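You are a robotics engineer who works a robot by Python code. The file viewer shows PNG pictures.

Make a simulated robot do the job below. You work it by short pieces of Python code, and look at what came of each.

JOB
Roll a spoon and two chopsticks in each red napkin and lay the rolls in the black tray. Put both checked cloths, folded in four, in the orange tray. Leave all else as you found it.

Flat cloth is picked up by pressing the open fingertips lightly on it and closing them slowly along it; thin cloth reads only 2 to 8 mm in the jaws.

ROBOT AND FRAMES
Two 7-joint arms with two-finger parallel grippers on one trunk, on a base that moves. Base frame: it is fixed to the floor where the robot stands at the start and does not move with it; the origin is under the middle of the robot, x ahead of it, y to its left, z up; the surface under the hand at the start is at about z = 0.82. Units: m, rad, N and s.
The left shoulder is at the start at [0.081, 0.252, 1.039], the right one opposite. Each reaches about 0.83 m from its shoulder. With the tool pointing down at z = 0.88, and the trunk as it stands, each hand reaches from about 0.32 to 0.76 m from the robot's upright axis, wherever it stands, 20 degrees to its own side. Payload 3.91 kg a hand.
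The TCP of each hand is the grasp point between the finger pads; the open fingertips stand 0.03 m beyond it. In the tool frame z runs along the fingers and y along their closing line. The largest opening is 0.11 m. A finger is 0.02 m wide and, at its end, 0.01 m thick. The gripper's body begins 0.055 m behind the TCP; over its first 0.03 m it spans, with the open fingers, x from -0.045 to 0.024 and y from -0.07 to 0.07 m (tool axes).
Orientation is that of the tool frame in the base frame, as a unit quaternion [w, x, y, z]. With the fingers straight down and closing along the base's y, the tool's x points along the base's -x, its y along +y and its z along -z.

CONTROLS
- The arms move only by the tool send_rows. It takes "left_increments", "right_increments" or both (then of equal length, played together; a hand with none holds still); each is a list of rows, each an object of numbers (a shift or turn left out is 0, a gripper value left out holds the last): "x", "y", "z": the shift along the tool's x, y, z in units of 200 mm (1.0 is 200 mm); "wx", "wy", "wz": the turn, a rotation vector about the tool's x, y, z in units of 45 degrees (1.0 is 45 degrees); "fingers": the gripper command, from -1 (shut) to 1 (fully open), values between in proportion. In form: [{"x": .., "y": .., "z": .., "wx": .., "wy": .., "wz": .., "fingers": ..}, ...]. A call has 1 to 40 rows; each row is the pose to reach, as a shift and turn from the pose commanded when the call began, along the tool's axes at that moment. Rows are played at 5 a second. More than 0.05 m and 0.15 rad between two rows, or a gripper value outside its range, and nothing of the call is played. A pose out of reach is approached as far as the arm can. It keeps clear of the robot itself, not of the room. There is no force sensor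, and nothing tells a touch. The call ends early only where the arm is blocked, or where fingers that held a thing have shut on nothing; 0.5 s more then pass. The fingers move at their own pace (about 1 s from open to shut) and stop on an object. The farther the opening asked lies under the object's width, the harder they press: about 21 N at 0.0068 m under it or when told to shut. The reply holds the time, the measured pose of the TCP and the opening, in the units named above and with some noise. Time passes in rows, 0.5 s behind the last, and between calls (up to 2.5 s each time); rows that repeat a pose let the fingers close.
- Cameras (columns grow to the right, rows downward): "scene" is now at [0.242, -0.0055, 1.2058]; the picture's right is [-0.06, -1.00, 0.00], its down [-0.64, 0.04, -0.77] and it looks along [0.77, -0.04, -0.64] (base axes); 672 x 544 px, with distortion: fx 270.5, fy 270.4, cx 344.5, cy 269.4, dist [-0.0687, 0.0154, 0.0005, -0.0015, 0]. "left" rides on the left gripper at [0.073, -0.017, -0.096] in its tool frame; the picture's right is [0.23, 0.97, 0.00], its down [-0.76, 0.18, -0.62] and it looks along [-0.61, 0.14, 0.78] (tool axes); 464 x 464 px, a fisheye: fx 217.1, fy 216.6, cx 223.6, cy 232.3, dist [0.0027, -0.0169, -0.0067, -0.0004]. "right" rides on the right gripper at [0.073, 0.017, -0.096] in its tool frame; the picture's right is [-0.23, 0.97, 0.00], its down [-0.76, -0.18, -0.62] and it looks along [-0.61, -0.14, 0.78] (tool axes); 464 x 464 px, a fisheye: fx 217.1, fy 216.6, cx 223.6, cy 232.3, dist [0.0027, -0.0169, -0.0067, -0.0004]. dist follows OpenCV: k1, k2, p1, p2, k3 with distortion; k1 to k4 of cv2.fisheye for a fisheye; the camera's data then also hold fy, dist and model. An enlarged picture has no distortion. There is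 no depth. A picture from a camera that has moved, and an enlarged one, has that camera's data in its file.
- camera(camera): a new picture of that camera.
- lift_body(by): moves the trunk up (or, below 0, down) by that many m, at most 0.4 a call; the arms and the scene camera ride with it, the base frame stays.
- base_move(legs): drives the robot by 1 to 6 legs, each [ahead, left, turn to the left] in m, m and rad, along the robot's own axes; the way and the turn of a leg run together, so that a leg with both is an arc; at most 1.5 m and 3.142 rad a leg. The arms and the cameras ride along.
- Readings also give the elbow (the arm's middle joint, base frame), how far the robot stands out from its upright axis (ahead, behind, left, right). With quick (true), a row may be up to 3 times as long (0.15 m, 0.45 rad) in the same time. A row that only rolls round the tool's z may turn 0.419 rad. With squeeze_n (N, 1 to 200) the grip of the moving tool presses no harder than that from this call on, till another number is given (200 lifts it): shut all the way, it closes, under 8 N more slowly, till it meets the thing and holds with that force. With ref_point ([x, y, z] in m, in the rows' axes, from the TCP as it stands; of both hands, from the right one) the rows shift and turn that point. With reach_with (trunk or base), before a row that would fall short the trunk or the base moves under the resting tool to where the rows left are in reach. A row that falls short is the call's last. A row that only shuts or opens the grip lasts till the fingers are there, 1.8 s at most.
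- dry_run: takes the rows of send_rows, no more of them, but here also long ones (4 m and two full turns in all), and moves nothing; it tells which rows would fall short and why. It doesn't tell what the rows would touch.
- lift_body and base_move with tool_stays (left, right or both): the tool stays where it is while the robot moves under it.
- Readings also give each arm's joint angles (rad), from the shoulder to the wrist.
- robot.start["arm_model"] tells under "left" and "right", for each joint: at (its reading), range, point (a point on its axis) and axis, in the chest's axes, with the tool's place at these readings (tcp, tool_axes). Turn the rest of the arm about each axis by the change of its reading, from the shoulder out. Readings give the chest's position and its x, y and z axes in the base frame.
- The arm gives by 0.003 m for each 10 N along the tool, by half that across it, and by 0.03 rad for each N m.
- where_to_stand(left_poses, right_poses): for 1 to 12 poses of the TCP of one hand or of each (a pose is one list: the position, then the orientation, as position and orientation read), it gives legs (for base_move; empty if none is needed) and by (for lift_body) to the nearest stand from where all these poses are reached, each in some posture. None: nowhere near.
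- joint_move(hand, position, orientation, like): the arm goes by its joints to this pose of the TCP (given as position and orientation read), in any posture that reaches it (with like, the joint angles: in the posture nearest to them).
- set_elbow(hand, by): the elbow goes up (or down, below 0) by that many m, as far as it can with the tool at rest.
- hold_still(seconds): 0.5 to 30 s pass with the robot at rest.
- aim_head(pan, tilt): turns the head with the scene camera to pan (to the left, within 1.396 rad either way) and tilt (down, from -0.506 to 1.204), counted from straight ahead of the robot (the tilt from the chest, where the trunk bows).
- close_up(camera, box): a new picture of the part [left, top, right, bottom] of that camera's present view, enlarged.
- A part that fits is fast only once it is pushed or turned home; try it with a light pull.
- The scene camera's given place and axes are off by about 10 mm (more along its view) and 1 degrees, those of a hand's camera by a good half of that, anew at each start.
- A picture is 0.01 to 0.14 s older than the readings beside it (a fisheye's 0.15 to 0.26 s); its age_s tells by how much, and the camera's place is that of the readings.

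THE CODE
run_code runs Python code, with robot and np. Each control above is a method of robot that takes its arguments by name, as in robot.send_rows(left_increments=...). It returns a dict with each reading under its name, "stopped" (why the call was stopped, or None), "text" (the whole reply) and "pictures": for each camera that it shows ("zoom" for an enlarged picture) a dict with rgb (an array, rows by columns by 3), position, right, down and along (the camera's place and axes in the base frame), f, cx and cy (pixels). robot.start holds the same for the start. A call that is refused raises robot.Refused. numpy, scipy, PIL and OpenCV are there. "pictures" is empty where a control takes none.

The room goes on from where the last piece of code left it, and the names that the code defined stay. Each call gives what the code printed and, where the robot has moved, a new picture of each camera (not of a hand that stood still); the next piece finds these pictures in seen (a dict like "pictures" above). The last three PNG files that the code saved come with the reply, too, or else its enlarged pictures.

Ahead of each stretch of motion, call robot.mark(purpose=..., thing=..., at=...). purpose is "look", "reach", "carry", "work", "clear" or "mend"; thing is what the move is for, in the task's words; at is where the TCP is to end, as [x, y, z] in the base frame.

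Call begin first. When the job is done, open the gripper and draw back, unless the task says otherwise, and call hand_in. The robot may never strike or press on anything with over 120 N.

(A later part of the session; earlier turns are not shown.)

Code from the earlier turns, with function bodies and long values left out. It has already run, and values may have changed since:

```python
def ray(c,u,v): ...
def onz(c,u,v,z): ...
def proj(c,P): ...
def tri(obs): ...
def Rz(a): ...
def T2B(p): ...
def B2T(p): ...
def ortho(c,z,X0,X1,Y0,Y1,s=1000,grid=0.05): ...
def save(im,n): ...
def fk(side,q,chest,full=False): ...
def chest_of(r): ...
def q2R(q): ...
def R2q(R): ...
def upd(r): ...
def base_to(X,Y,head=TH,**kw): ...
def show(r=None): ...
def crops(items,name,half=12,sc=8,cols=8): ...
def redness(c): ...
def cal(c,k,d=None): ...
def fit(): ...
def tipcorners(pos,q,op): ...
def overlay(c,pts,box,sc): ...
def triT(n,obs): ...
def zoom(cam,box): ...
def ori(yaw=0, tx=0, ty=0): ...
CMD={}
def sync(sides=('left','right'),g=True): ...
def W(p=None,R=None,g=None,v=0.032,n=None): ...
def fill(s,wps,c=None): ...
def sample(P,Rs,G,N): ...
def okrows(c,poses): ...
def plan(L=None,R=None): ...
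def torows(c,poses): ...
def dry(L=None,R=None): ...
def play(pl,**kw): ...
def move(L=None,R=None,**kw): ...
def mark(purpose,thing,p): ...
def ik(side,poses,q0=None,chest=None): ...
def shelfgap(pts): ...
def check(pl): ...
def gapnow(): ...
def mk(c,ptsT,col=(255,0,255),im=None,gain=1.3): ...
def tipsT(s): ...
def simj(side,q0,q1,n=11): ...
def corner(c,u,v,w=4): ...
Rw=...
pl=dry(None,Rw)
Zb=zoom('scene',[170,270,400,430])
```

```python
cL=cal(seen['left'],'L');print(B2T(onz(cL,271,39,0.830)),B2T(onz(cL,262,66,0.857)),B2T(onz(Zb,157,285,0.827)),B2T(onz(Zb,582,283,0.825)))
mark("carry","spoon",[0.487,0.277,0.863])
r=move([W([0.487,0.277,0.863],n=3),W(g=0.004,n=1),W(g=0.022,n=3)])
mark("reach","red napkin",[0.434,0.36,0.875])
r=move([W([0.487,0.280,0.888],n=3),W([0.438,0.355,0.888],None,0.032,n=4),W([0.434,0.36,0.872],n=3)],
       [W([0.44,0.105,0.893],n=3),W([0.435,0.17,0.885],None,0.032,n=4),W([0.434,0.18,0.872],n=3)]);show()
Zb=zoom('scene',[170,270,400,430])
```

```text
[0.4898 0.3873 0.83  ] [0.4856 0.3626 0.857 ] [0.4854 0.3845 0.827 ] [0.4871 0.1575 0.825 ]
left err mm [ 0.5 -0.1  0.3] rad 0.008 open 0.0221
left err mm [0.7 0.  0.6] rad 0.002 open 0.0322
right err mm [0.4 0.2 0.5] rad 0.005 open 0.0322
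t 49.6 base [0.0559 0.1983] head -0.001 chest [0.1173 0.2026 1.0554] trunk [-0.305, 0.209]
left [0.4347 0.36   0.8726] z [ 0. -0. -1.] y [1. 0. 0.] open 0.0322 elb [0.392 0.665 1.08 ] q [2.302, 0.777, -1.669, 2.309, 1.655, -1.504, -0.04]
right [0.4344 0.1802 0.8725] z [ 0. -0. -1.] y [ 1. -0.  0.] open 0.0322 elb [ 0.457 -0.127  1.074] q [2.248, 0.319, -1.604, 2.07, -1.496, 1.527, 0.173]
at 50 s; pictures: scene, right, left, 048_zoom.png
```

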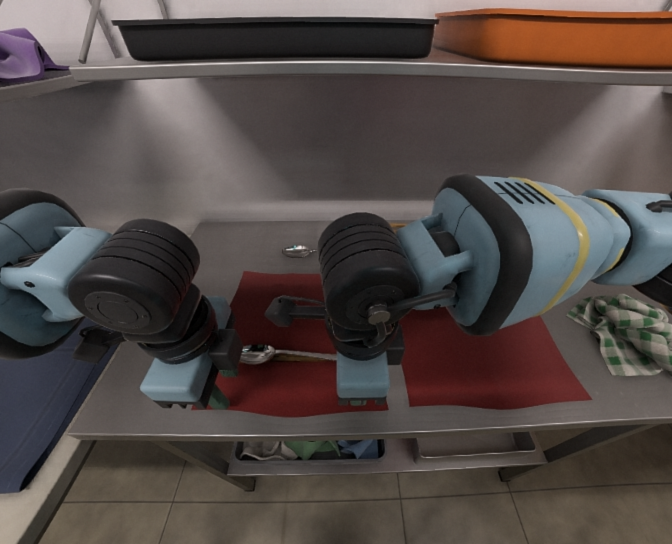

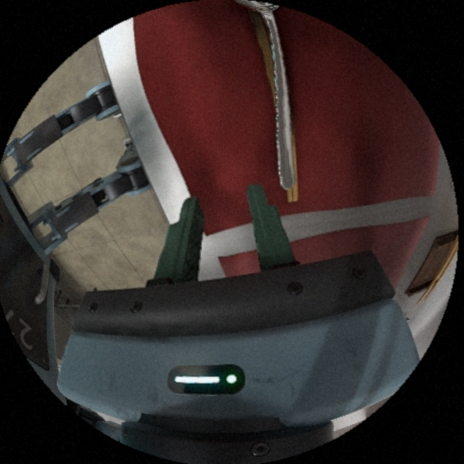

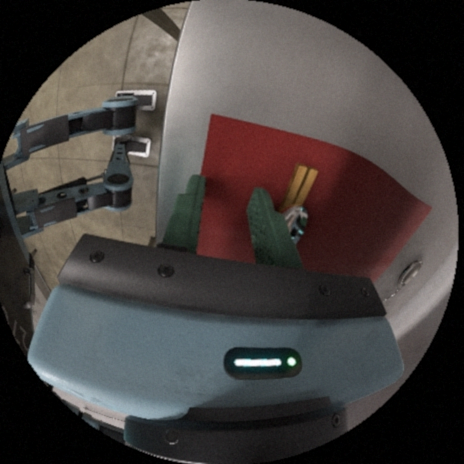

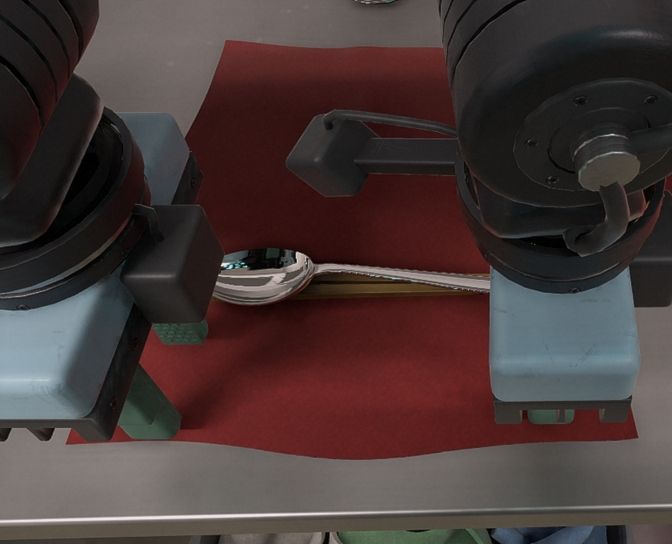

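```python
def views(z,X0,X1,Y0,Y1,s=2000,grid=0.02,cams=('left','right'),gain=1.5):
    ims=[np.clip(ortho(cal(seen[k],k[0].upper()),z,X0,X1,Y0,Y1,s,grid)*gain,0,255).astype(np.uint8) for k in cams]
    return ims
save(np.vstack(views(0.822,0.37,0.53,0.10,0.44,s=2500)),'a.png')
```

```text
at 50 s; pictures: a.png
```

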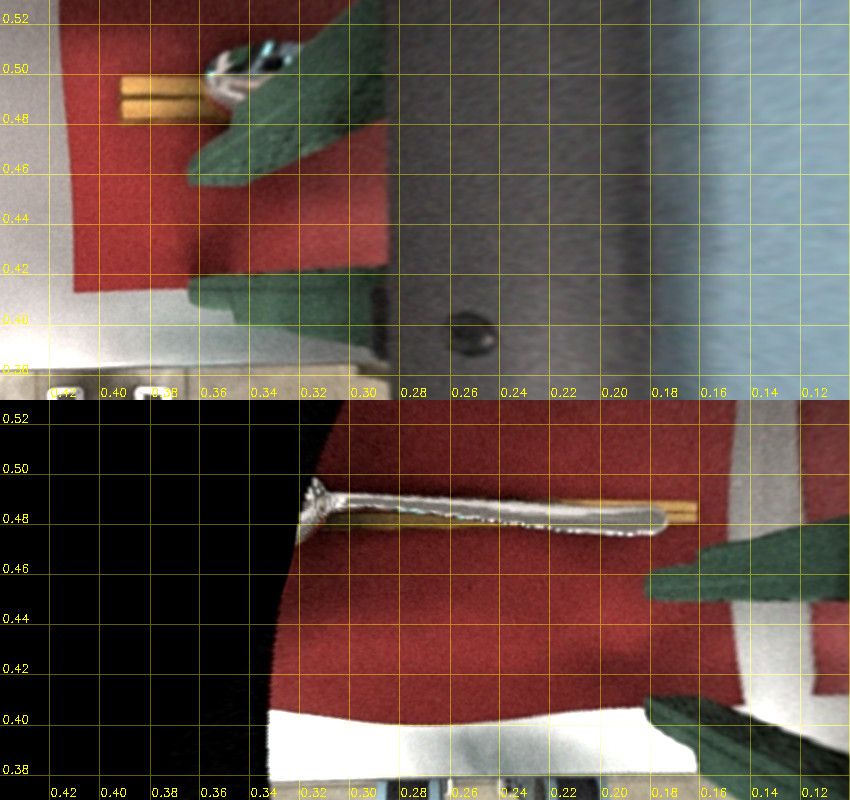

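```python
mark("reach","red napkin",[0.4385,0.362,0.852])
r=move([W([0.438,0.363,0.859],n=2),W([0.438,0.363,0.852],n=3)],[W([0.431,0.185,0.858],n=2),W([0.431,0.185,0.850],n=3)]);show()
```

```text
left err mm [ 0.2 -0.4  2.2] rad 0.004 open 0.0322
right err mm [0.  0.2 2.6] rad 0.002 open 0.0322
t 50.8 base [0.0559 0.1983] head -0.001 chest [0.1173 0.2023 1.0542] trunk [-0.305, 0.209]
left [0.4382 0.3626 0.8542] z [ 0. -0. -1.] y [1. 0. 0.] open 0.0322 elb [0.392 0.666 1.073] q [2.286, 0.78, -1.714, 2.3, 1.607, -1.471, -0.051]
right [0.431  0.1852 0.8526] z [ 0. -0. -1.] y [ 1. -0.  0.] open 0.0322 elb [ 0.459 -0.121  1.065] q [2.227, 0.3, -1.644, 2.068, -1.534, 1.494, 0.19]
at 51 s; pictures: scene, right, left
```

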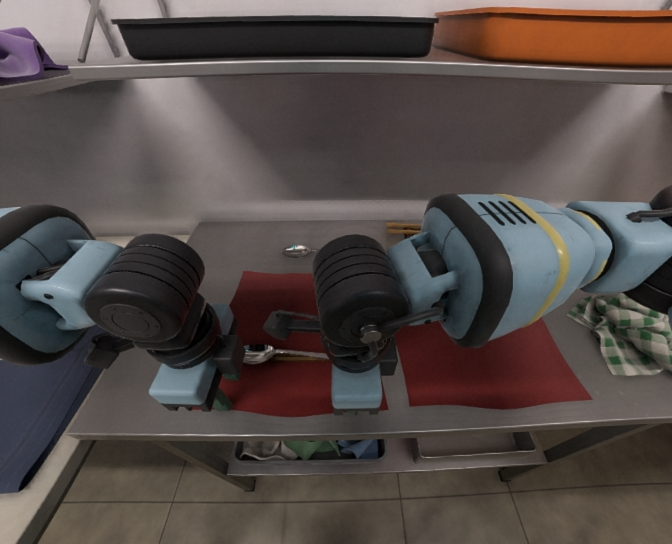

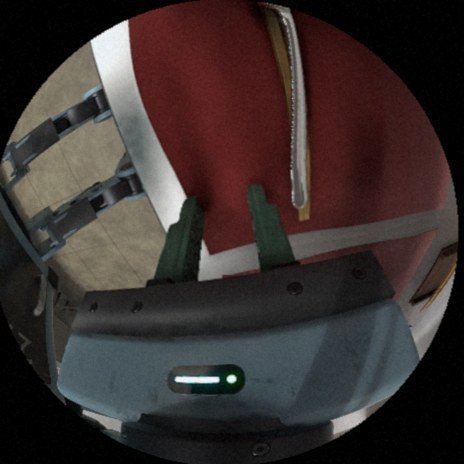

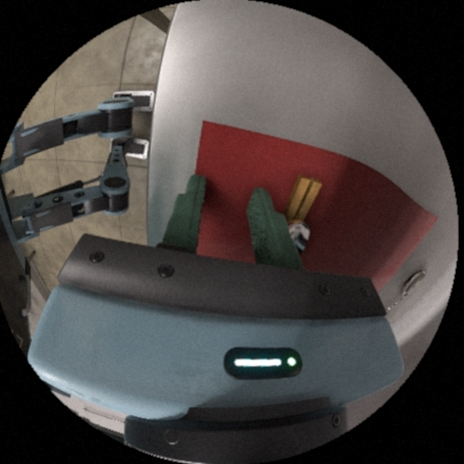

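```python
mark("work","red napkin",[0.449,0.363,0.8525])
r=move([W([0.449,0.363,0.8525],None,0.0,n=7),W(n=1)],[W([0.442,0.185,0.851],None,0.0,n=7),W(n=1)]);show()
def hz(s,box=None): return zoom(s,box or ([150,110,330,260] if s=='left' else [140,120,320,270]))
def sidebyside(ims,name='a.png',gain=1.5):
    h=max(i.shape[0] for i in ims)
    save(np.clip(np.hstack([np.pad(i,((0,h-i.shape[0]),(0,0),(0,0))) for i in ims])*gain,0,255).astype(np.uint8),name)
sidebyside([hz('left')['rgb'],hz('right')['rgb']])
```

```text
left err mm [-0.1 -0.5  1.5] rad 0.002 open 0.0018
right err mm [-0.2  0.9  1.5] rad 0.003 open 0.0016
t 53.0 base [0.0559 0.1983] head -0.001 chest [0.1174 0.2024 1.0541] trunk [-0.305, 0.209]
left [0.4489 0.3625 0.854 ] z [-0. -0. -1.] y [ 1.  0. -0.] open 0.0018 elb [0.393 0.665 1.072] q [2.281, 0.775, -1.71, 2.264, 1.611, -1.473, -0.086]
right [0.4418 0.1859 0.8525] z [-0. -0. -1.] y [ 1.  0. -0.] open 0.0016 elb [ 0.459 -0.121  1.064] q [2.224, 0.302, -1.642, 2.03, -1.529, 1.497, 0.15]
at 53 s; pictures: scene, right, left, a.png
```

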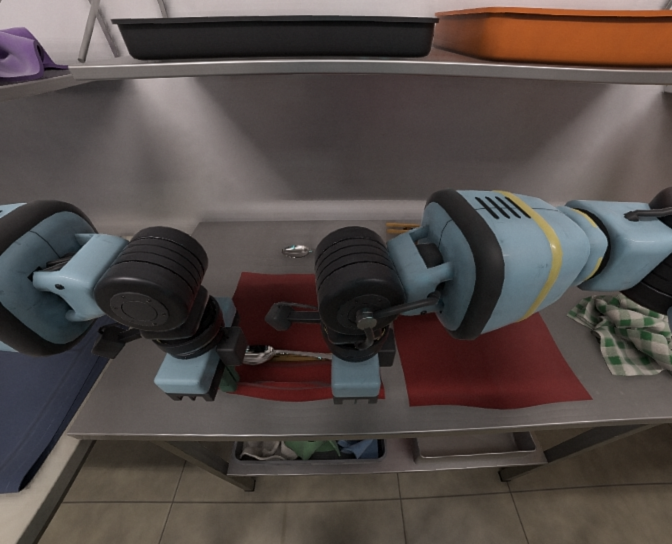

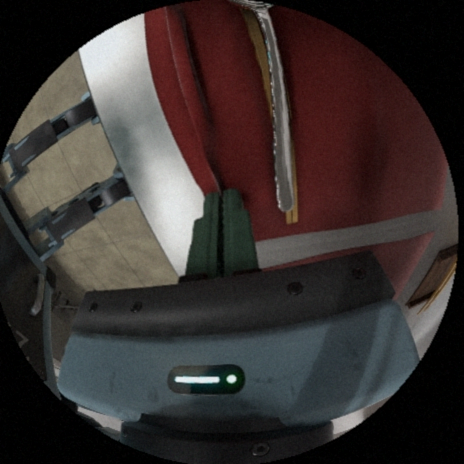

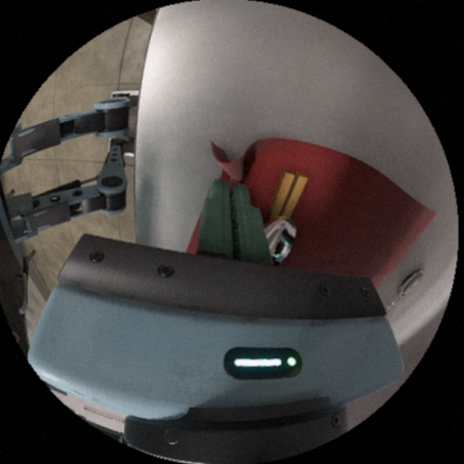

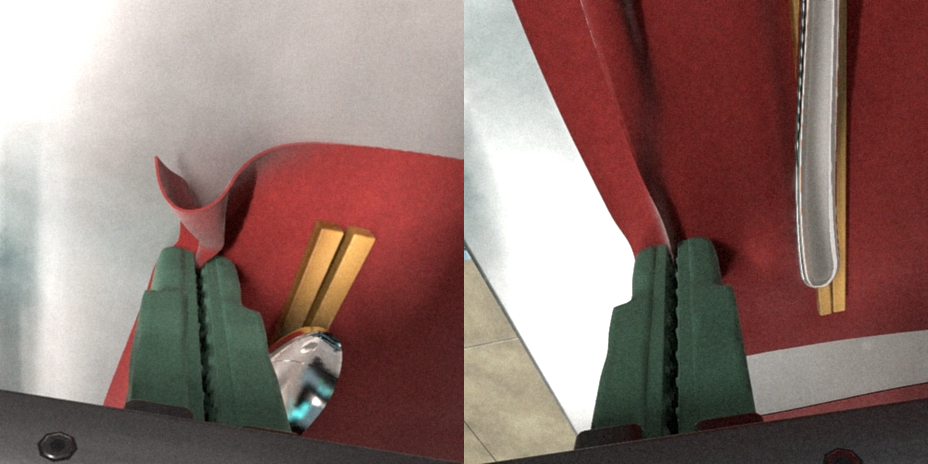

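```python
def both(wps,base=None,**kw):
    # wps: (dx,dy_out,dz,R,g,n) relative to base positions of both hands
    base=base or {s:CMD[s]['p'].copy() for s in CMD}
    mkw=lambda s,sg:[W(base[s]+np.array([w[0],sg*w[1],w[2]]),w[3],w[4],n=w[5]) for w in wps]
    return mkw('left',1),mkw('right',-1)
B0={'left':np.array([0.449,0.363,0.854]),'right':np.array([0.442,0.185,0.8525])}
mark("work","red napkin",B0['left']+[0.10,0,0.018])
r=move(*both([(0.006,0,0.018,None,0,2),(0.03,0,0.035,None,0,3),(0.07,0,0.035,None,0,3),(0.098,0,0.018,None,0,3)],B0));show()
sidebyside([hz('left',[110,90,330,260])['rgb'],hz('right',[100,60,320,270])['rgb'],zoom('scene',[190,280,410,420])['rgb']])
```

```text
left err mm [ 0.6 -0.7  0.6] rad 0.007 open 0.0018
right err mm [ 0.2  0.5 -0.1] rad 0.002 open 0.0016
t 55.7 base [0.0559 0.1983] head -0.001 chest [0.1176 0.2024 1.0544] trunk [-0.305, 0.209]
left [0.5476 0.3623 0.8726] z [ 0.01  0.   -1.  ] y [ 1.   -0.    0.01] open 0.0018 elb [0.411 0.639 1.077] q [2.285, 0.679, -1.677, 1.899, 1.655, -1.517, -0.356]
right [0.5402 0.1855 0.8704] z [ 0. -0. -1.] y [ 1. -0.  0.] open 0.0016 elb [ 0.461 -0.113  1.067] q [2.227, 0.276, -1.609, 1.689, -1.503, 1.545, -0.164]
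at 56 s; pictures: scene, right, left, a.png
```

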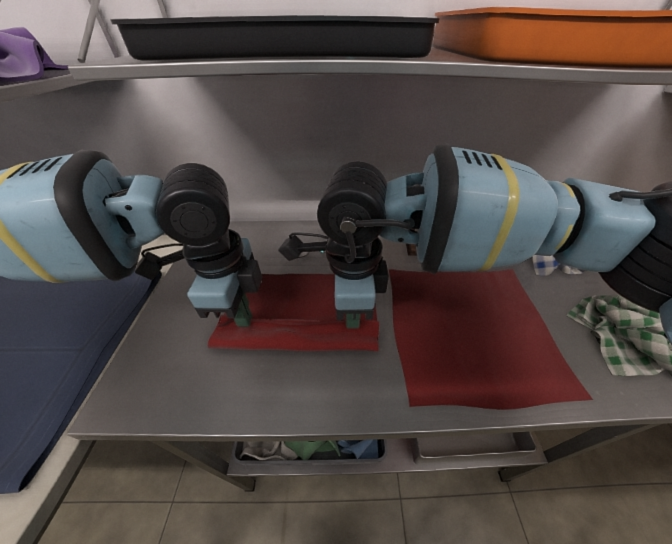

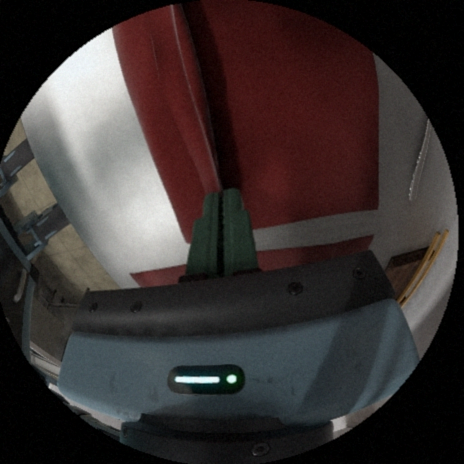

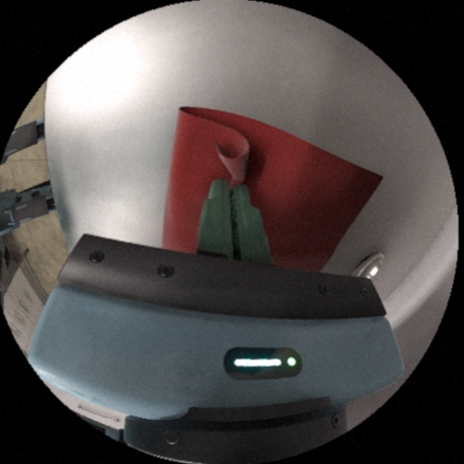

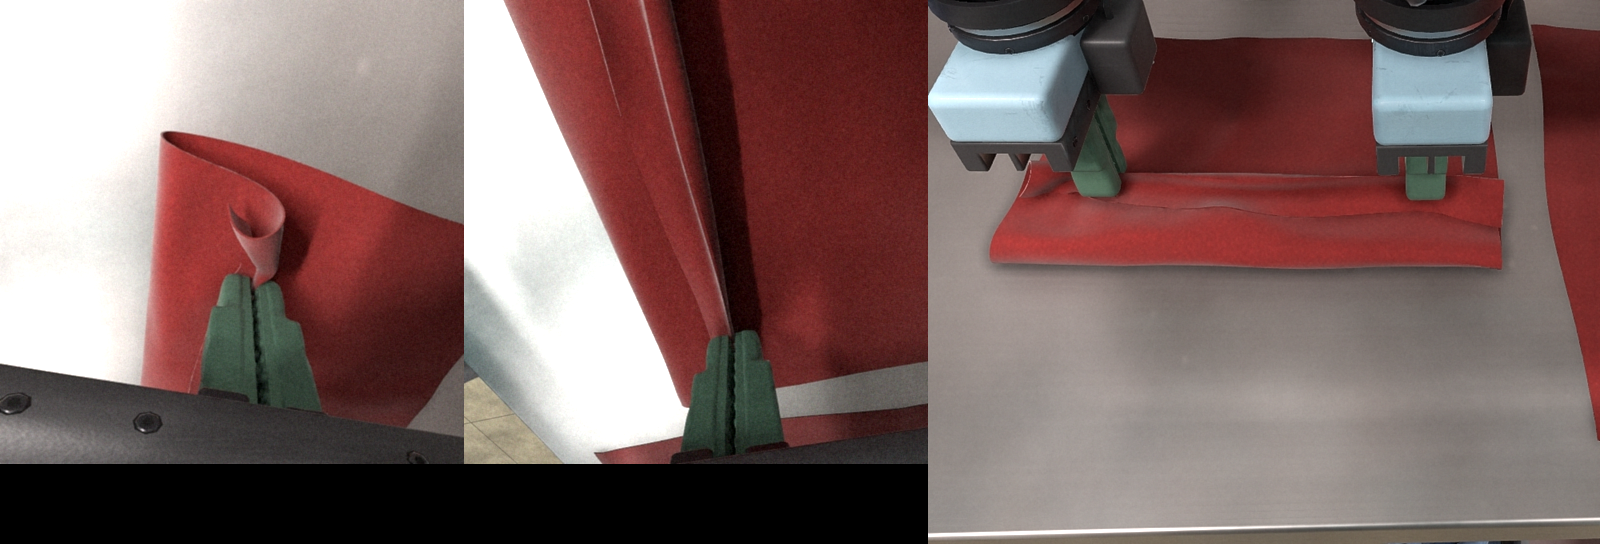

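```python
cL=cal(seen['left'],'L');cR=cal(seen['right'],'R')
print('far corners',B2T(onz(cL,383,177,0.823)),B2T(onz(cR,378,209,0.822)))
mark("work","red napkin",B0['left']+[0.102,0,0.010])
r=move(*both([(0.102,0,0.010,None,0,2),(0.104,0,0.010,None,0.024,3),(0.118,0,0.034,None,0.032,3),(0.18,0,0.034,None,0.032,3),(0.203,0,0.02,None,0.032,3)],B0));show();gapnow()
sidebyside([zoom('scene',[190,250,410,390])['rgb']],'b.png')
save(np.vstack(views(0.823,0.46,0.72,0.10,0.44,s=1800)),'a.png')
```

```text
far corners [0.6776 0.4107 0.823 ] [0.6783 0.1445 0.822 ]
left err mm [0.7 0.1 0.4] rad 0.003 open 0.0326
right err mm [ 0.2  0.1 -0.2] rad 0.004 open 0.0322
t 59.7 base [0.0559 0.1983] head -0.001 chest [0.1176 0.2024 1.0545] trunk [-0.305, 0.209]
left [0.6527 0.3631 0.8744] z [ 0. -0. -1.] y [ 1. -0.  0.] open 0.0326 elb [0.441 0.588 1.071] q [2.253, 0.504, -1.665, 1.415, 1.665, -1.538, -0.661]
right [0.6452 0.1851 0.8723] z [ 0. -0. -1.] y [1. 0. 0.] open 0.0322 elb [ 0.466 -0.066  1.064] q [2.217, 0.136, -1.618, 1.196, -1.501, 1.559, -0.518]
shelf gaps [np.float64(0.032), np.float64(0.036)]
at 60 s; pictures: scene, right, left, b.png, a.png
```

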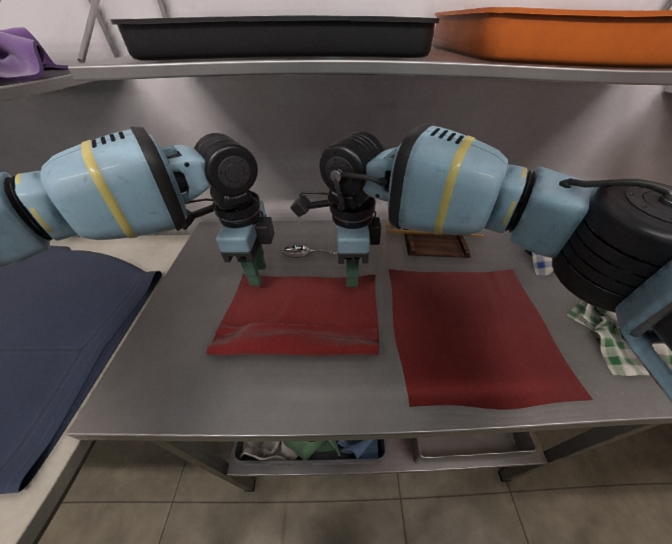

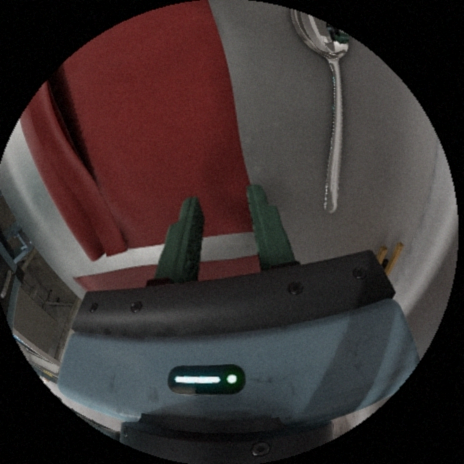

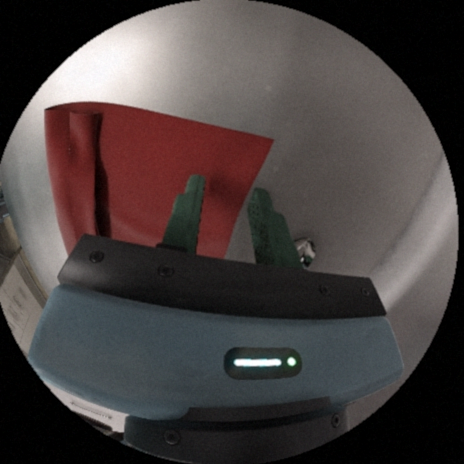

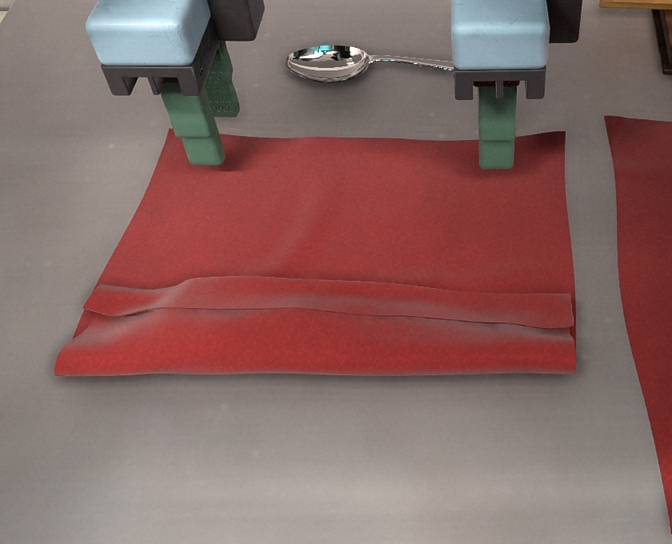

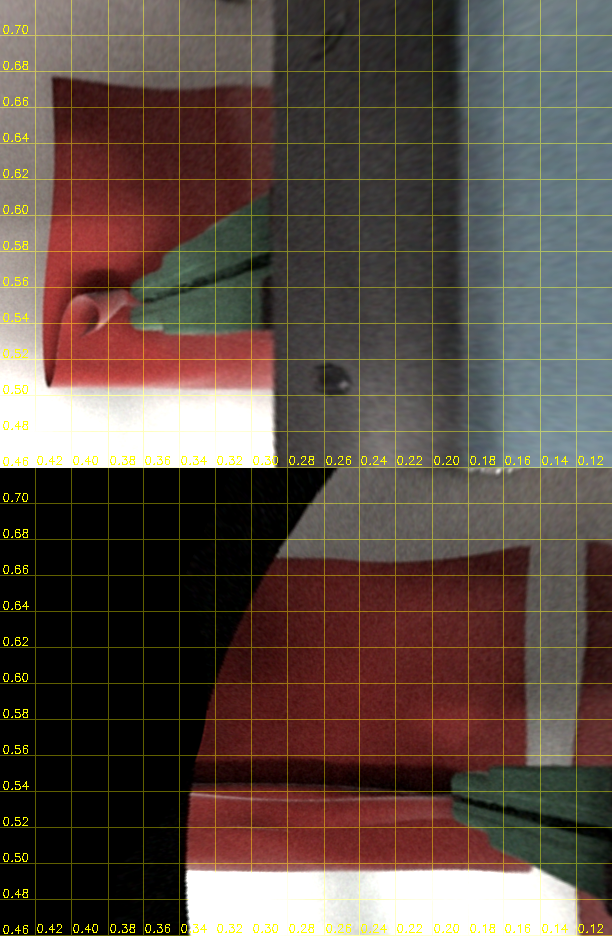

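```python
def fresh(k): return cal(robot.camera(camera=k)['pictures'][k],k[0].upper())
def views(z,X0,X1,Y0,Y1,s=2000,grid=0.02,cams=('left','right'),gain=1.5):
    return [np.clip(ortho(cal(seen[k],k[0].upper()),z,X0,X1,Y0,Y1,s,grid)*gain,0,255).astype(np.uint8) for k in cams]
def oview(c,z,X0,X1,Y0,Y1,s=2000,grid=0.02,gain=1.5): return np.clip(ortho(c,z,X0,X1,Y0,Y1,s,grid)*gain,0,255).astype(np.uint8)
Zs=zoom('scene',[190,250,410,390])
save(np.hstack(views(0.823,0.46,0.72,0.10,0.44,s=1800)),'a.png')
save(oview(Zs,0.823,0.46,0.72,0.10,0.44,s=1800),'b.png')
sidebyside([zoom('left',[30,80,130,180])['rgb'],zoom('right',[60,190,160,290])['rgb']],'c.png',2)
```

```text
at 60 s; pictures: a.png, b.png, c.png
```

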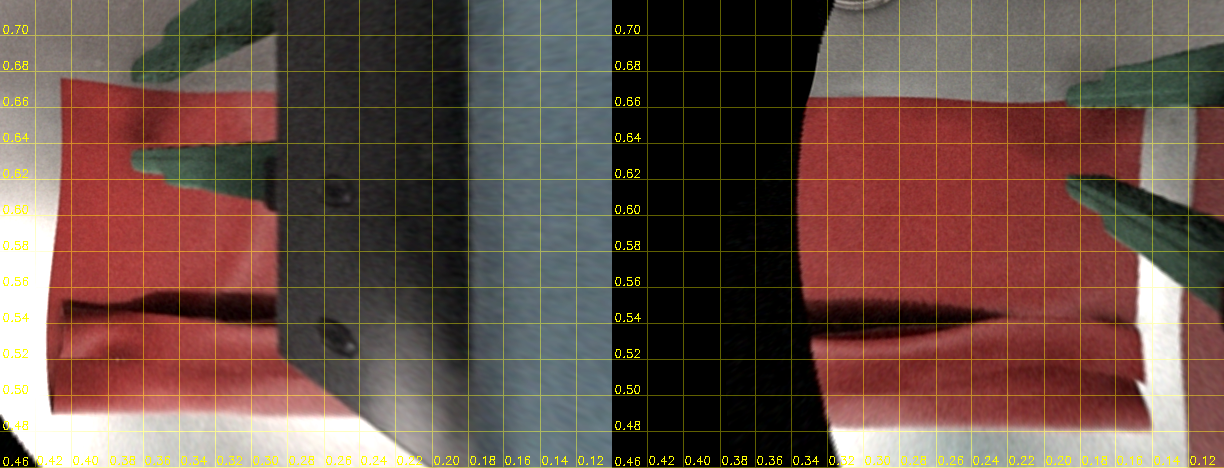

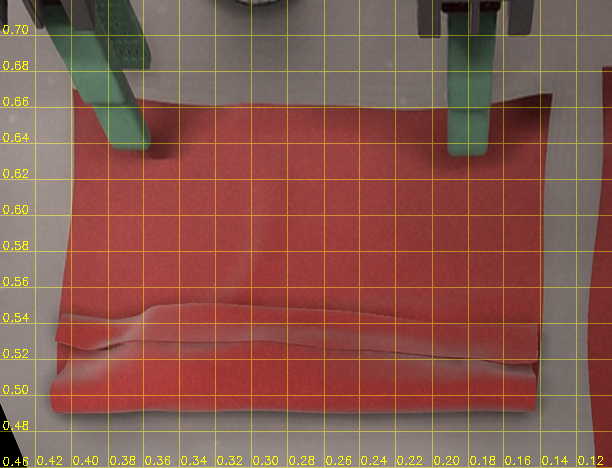

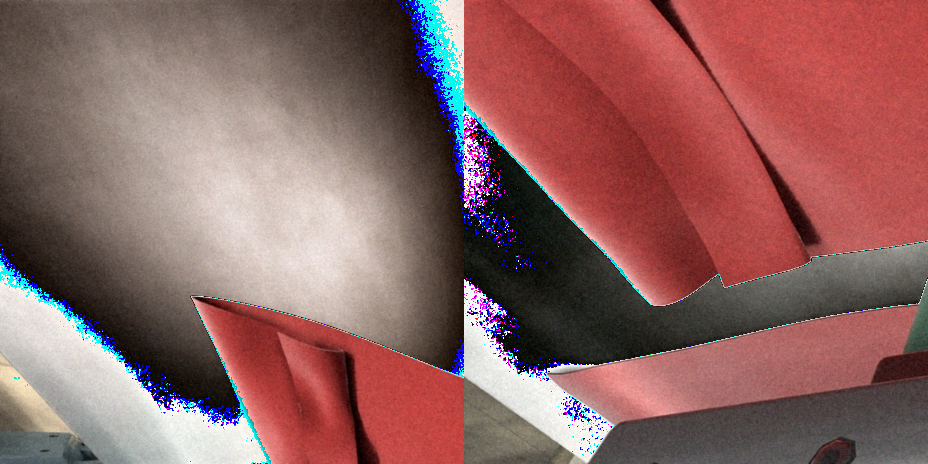

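```python
def sidebyside(ims,name='a.png',gain=1.5):
    h=max(i.shape[0] for i in ims)
    save(np.clip(np.hstack([np.pad(i,((0,h-i.shape[0]),(0,0),(0,0))) for i in ims]).astype(float)*gain,0,255).astype(np.uint8),name)
B1={'left':np.array([0.670-0.007-0.014,0.363,0.854]),'right':np.array([0.663-0.007-0.014,0.185,0.8525])}
mark("reach","red napkin",B1['left'])
r=move(*both([(0,0,0.006,None,0.028,2),(0,0,-0.002,None,0.028,2),(-0.008,0,-0.0018,None,0.0,6),(-0.008,0,-0.0018,None,0.0,1)],B1));show()
sidebyside([hz('left')['rgb'],hz('right')['rgb']])
```

```text
left err mm [ 0.4 -0.1  3.7] rad 0.009 open 0.0018
right err mm [0.5 0.4 1.8] rad 0.005 open 0.0016
t 63.0 base [0.0559 0.1983] head -0.001 chest [0.1171 0.2022 1.0547] trunk [-0.305, 0.209]
left [0.6414 0.3629 0.8559] z [ 0.01 -0.01 -1.  ] y [ 1.   -0.    0.01] open 0.0018 elb [0.438 0.595 1.066] q [2.238, 0.529, -1.695, 1.48, 1.649, -1.491, -0.628]
right [0.6345 0.1854 0.8525] z [ 0.  0. -1.] y [ 1. -0.  0.] open 0.0016 elb [ 0.467 -0.074  1.053] q [2.187, 0.157, -1.632, 1.255, -1.522, 1.525, -0.478]
at 63 s; pictures: scene, right, left, a.png
```

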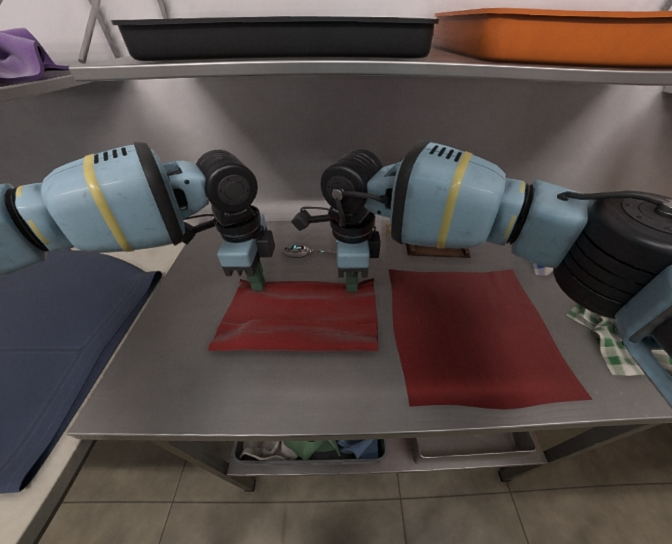

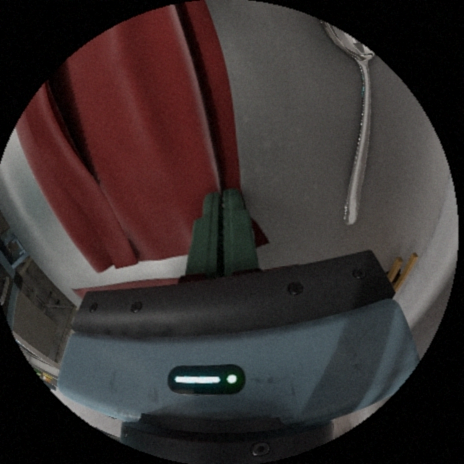

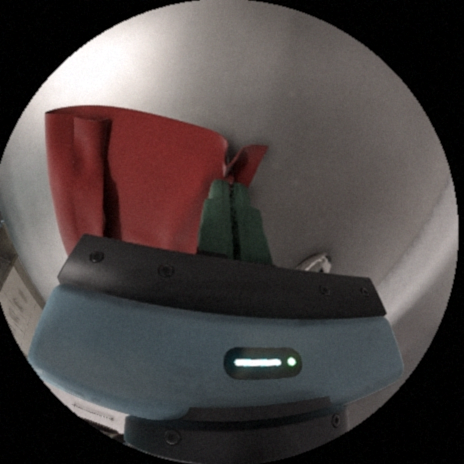

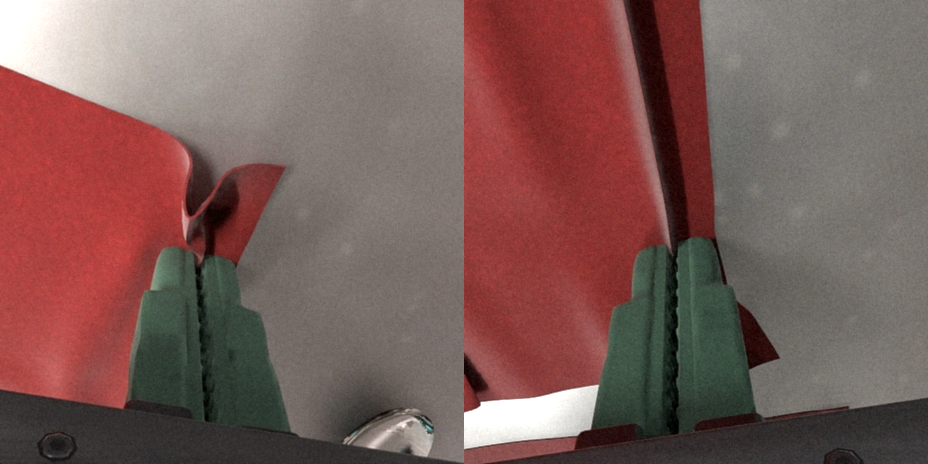

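```python
B1={'left':np.array([0.641,0.363,0.8545]),'right':np.array([0.634,0.185,0.8525])}
mark("work","red napkin",B1['left']+[-0.175,0,0.008])
r=move(*both([(-0.012,0,0.018,None,0,2),(-0.06,0,0.036,None,0,3),(-0.13,0,0.04,None,0,4),(-0.162,0,0.026,None,0,3),(-0.172,0,0.008,None,0,2)],B1));show()
sidebyside([hz('left',[130,80,350,270])['rgb'],hz('right',[130,60,350,280])['rgb'],zoom('scene',[190,280,410,420])['rgb']])
```

```text
left err mm [ 0.7  0.5 -0.2] rad 0.005 open 0.0018
right err mm [-0.  -0.1  0.5] rad 0.005 open 0.0016
t 66.3 base [0.0559 0.1983] head -0.001 chest [0.1174 0.2024 1.0554] trunk [-0.305, 0.209]
left [0.4697 0.3635 0.8623] z [ 0.  0. -1.] y [ 1. -0.  0.] open 0.0018 elb [0.395 0.662 1.075] q [2.283, 0.764, -1.693, 2.194, 1.627, -1.491, -0.147]
right [0.462  0.1849 0.861 ] z [-0. -0. -1.] y [ 1. -0. -0.] open 0.0016 elb [ 0.458 -0.123  1.067] q [2.225, 0.307, -1.625, 1.969, -1.515, 1.515, 0.084]
at 66 s; pictures: scene, right, left, a.png
```

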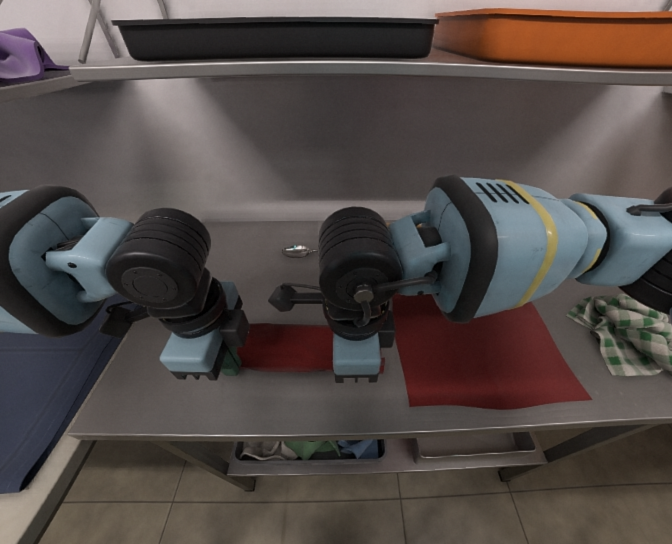

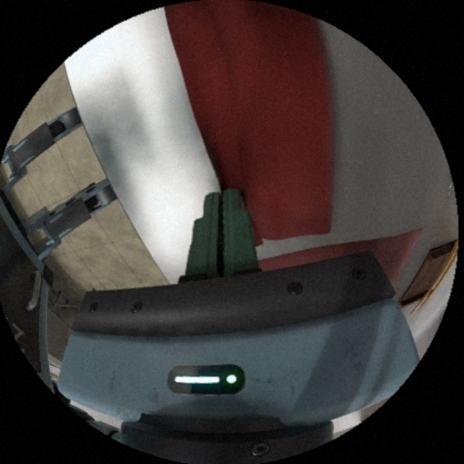

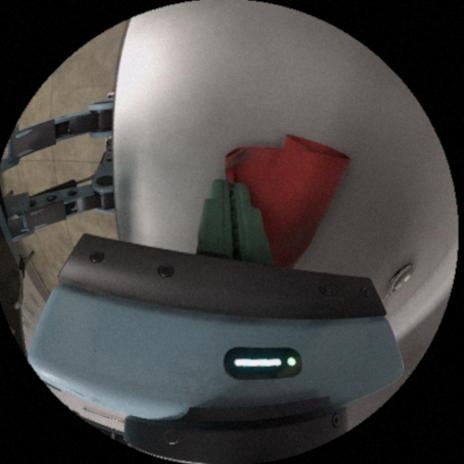

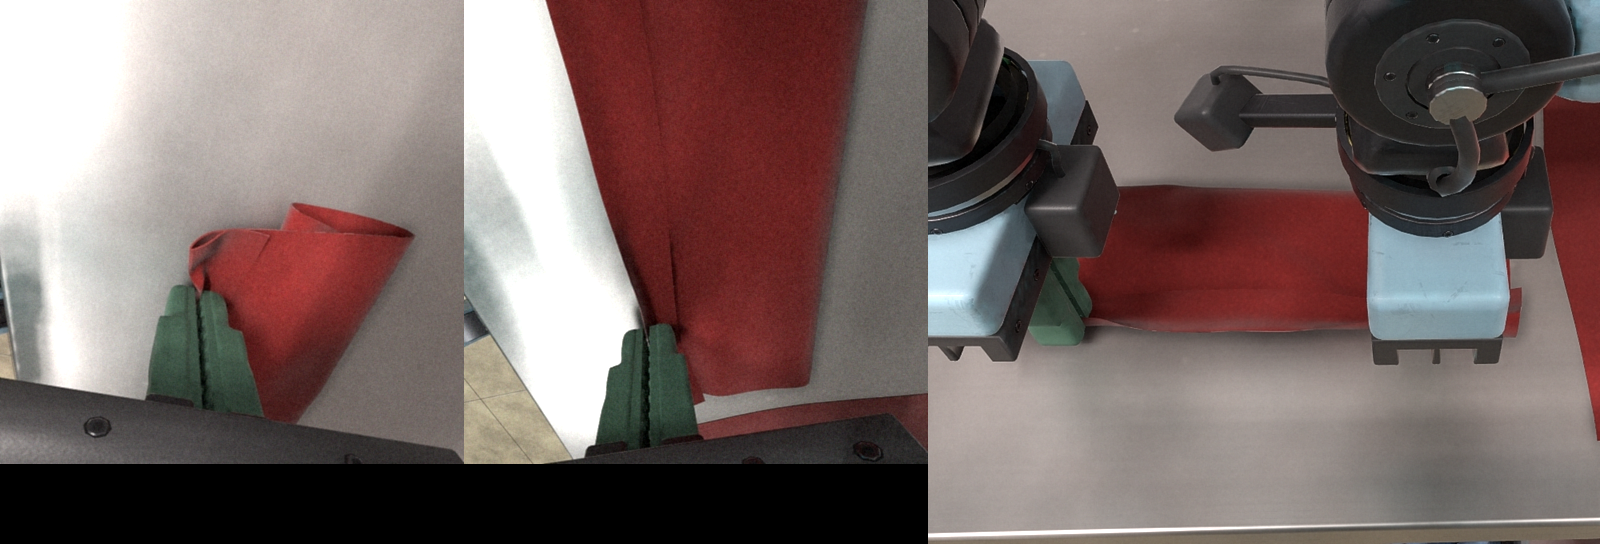

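```python
show()
a=oview(zoom('left',[150,80,370,290]),0.83,0.42,0.60,0.30,0.44,s=3000);b=oview(zoom('right',[150,60,370,280]),0.83,0.42,0.60,0.12,0.30,s=3000);c=oview(zoom('scene',[190,280,410,420]),0.83,0.42,0.60,0.12,0.44,s=3000)
save(np.vstack([np.hstack([a,b]),c]),'a.png')
```

```text
t 66.3 base [0.0559 0.1983] head -0.001 chest [0.1174 0.2024 1.0554] trunk [-0.305, 0.209]
left [0.4697 0.3635 0.8623] z [ 0.  0. -1.] y [ 1. -0.  0.] open 0.0018 elb [0.395 0.662 1.075] q [2.283, 0.764, -1.693, 2.194, 1.627, -1.491, -0.147]
right [0.462  0.1849 0.861 ] z [-0. -0. -1.] y [ 1. -0. -0.] open 0.0016 elb [ 0.458 -0.123  1.067] q [2.225, 0.307, -1.625, 1.969, -1.515, 1.515, 0.084]
at 66 s; pictures: a.png
```

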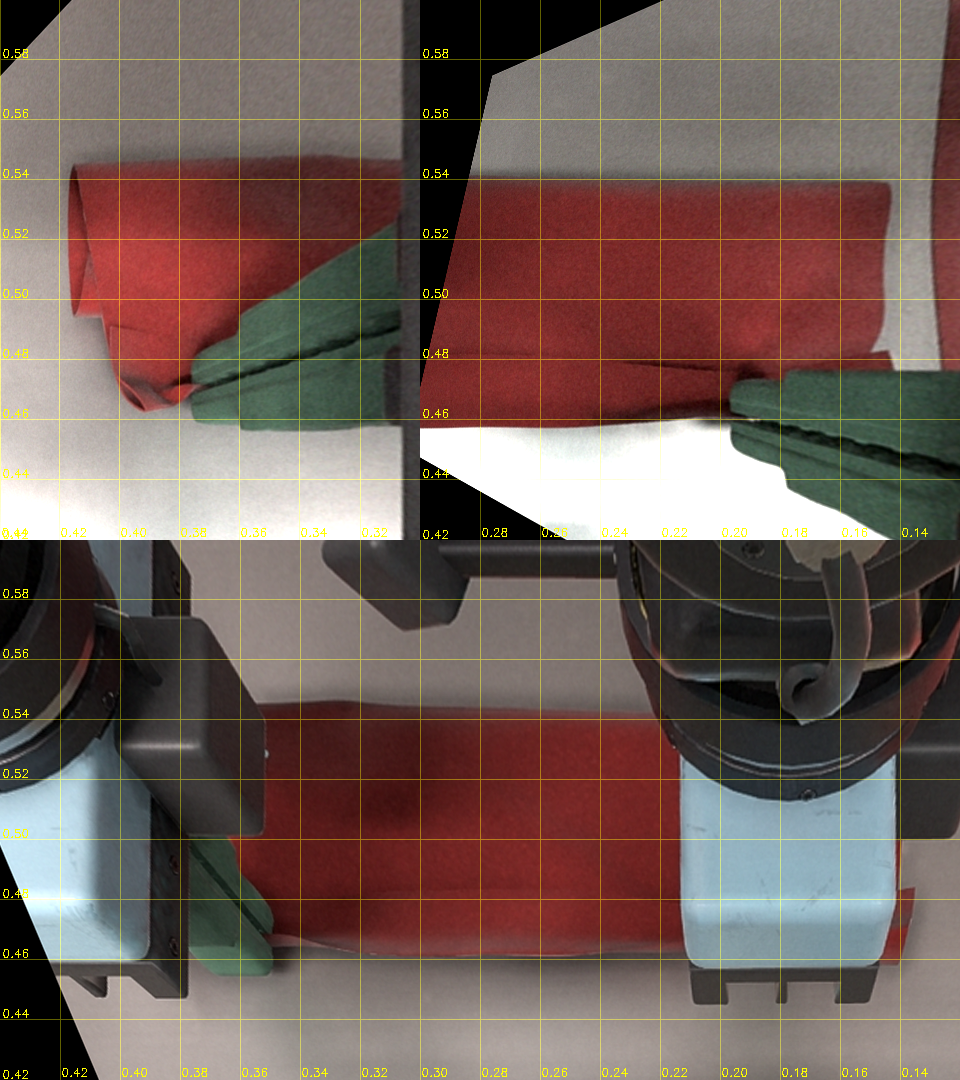

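```python
mark("work","red napkin",B1['left']+[-0.24,0,0.02])
wl=both([(-0.192,0,0.003,None,0,3),(-0.202,0,0.001,None,0.02,3),(-0.238,0,0.001,None,0.02,4),(-0.24,0,0.03,None,0.04,3),(-0.20,0,0.05,None,0.06,3)],B1)
pl=dry(*wl);r=play(pl);show()
a=oview(zoom('left',[130,70,370,290]),0.826,0.38,0.58,0.30,0.44,s=2500);b=oview(zoom('right',[130,60,370,280]),0.826,0.38,0.58,0.12,0.30,s=2500);c=oview(zoom('scene',[190,280,410,440]),0.826,0.38,0.58,0.12,0.44,s=2500)
save(np.vstack([np.hstack([a,b]),c]),'a.png')
```

```text
16 rows: every row is in reach
left err mm [ 0.5 -0.1 -0.1] rad 0.003 open 0.0596
right err mm [0.5 0.2 0.1] rad 0.002 open 0.0599
t 70.0 base [0.0559 0.1983] head -0.001 chest [0.1173 0.2024 1.0568] trunk [-0.305, 0.209]
left [0.4415 0.3629 0.9044] z [ 0.  0. -1.] y [ 1. -0.  0.] open 0.0596 elb [0.388 0.667 1.095] q [2.349, 0.784, -1.616, 2.278, 1.738, -1.552, -0.08]
right [0.4345 0.1852 0.9026] z [ 0. -0. -1.] y [ 1. -0.  0.] open 0.0599 elb [ 0.456 -0.122  1.09 ] q [2.285, 0.305, -1.552, 2.047, -1.431, 1.566, 0.168]
at 70 s; pictures: scene, right, left, a.png
```

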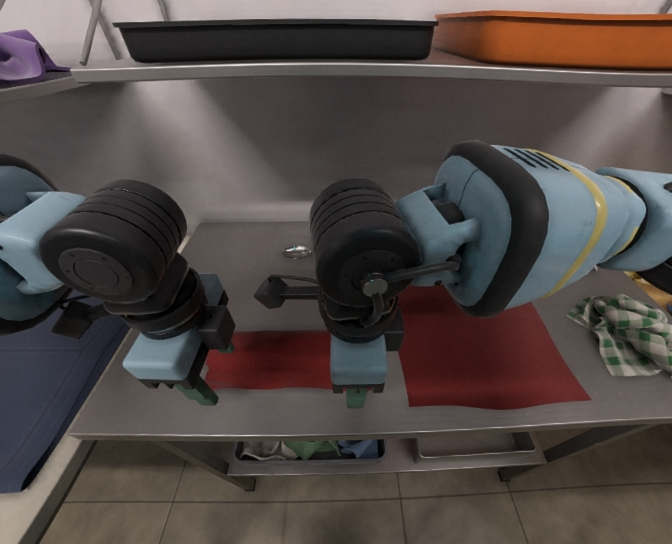

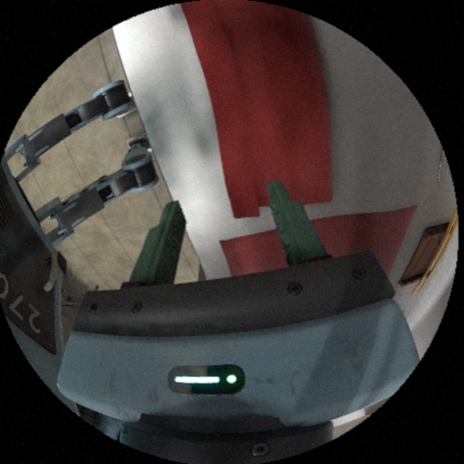

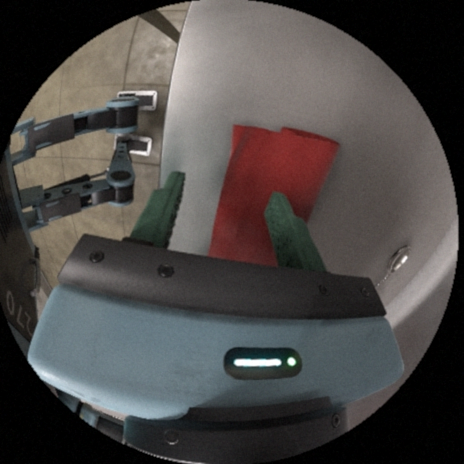

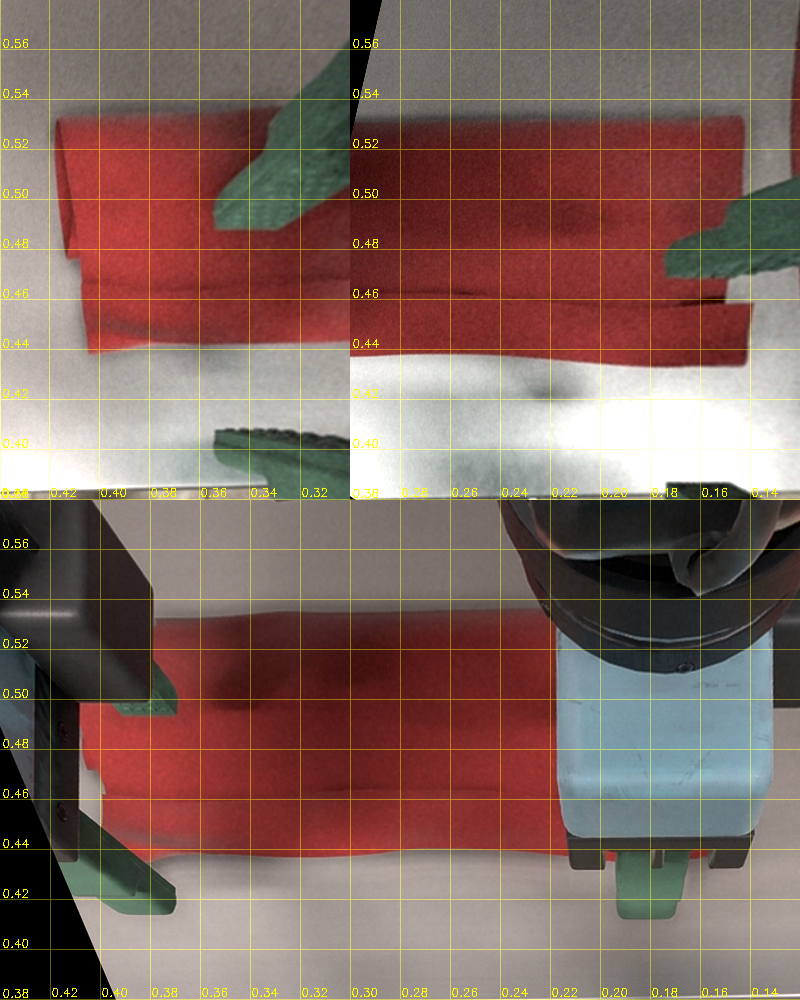

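```python
B2={'left':np.array([0.502,0.359,0.854]),'right':np.array([0.499,0.190,0.8525])}
mark("reach","red napkin roll",B2['left'])
wl=both([(0,0,0.03,None,0.072,3),(0,0,0.0012,None,0.072,4),(0,0,0.0012,None,0.01,8),(0,0,0.0012,None,0.0,2)],B2)
pl=dry(*wl);r=play(pl,squeeze_n=10);show()
sidebyside([hz('left',[150,100,320,260])['rgb'],hz('right',[130,60,350,280])['rgb'],zoom('scene',[190,280,410,420])['rgb']])
```

```text
17 rows: every row is in reach
left err mm [ 0.8 -0.5  0.4] rad 0.007 open 0.0131
right err mm [1.2 0.1 0.6] rad 0.005 open 0.0086
t 77.3 base [0.0559 0.1983] head -0.001 chest [0.1177 0.2023 1.0554] trunk [-0.305, 0.209]
left [0.5028 0.3585 0.8556] z [ 0.01 -0.   -1.  ] y [ 1.   -0.    0.01] open 0.0131 elb [0.403 0.651 1.071] q [2.265, 0.723, -1.7, 2.072, 1.616, -1.48, -0.229]
right [0.5002 0.1901 0.8543] z [ 0.  0. -1.] y [ 1. -0.  0.] open 0.0086 elb [ 0.461 -0.116  1.061] q [2.208, 0.284, -1.632, 1.833, -1.534, 1.511, -0.03]
at 78 s; pictures: scene, right, left, a.png
```

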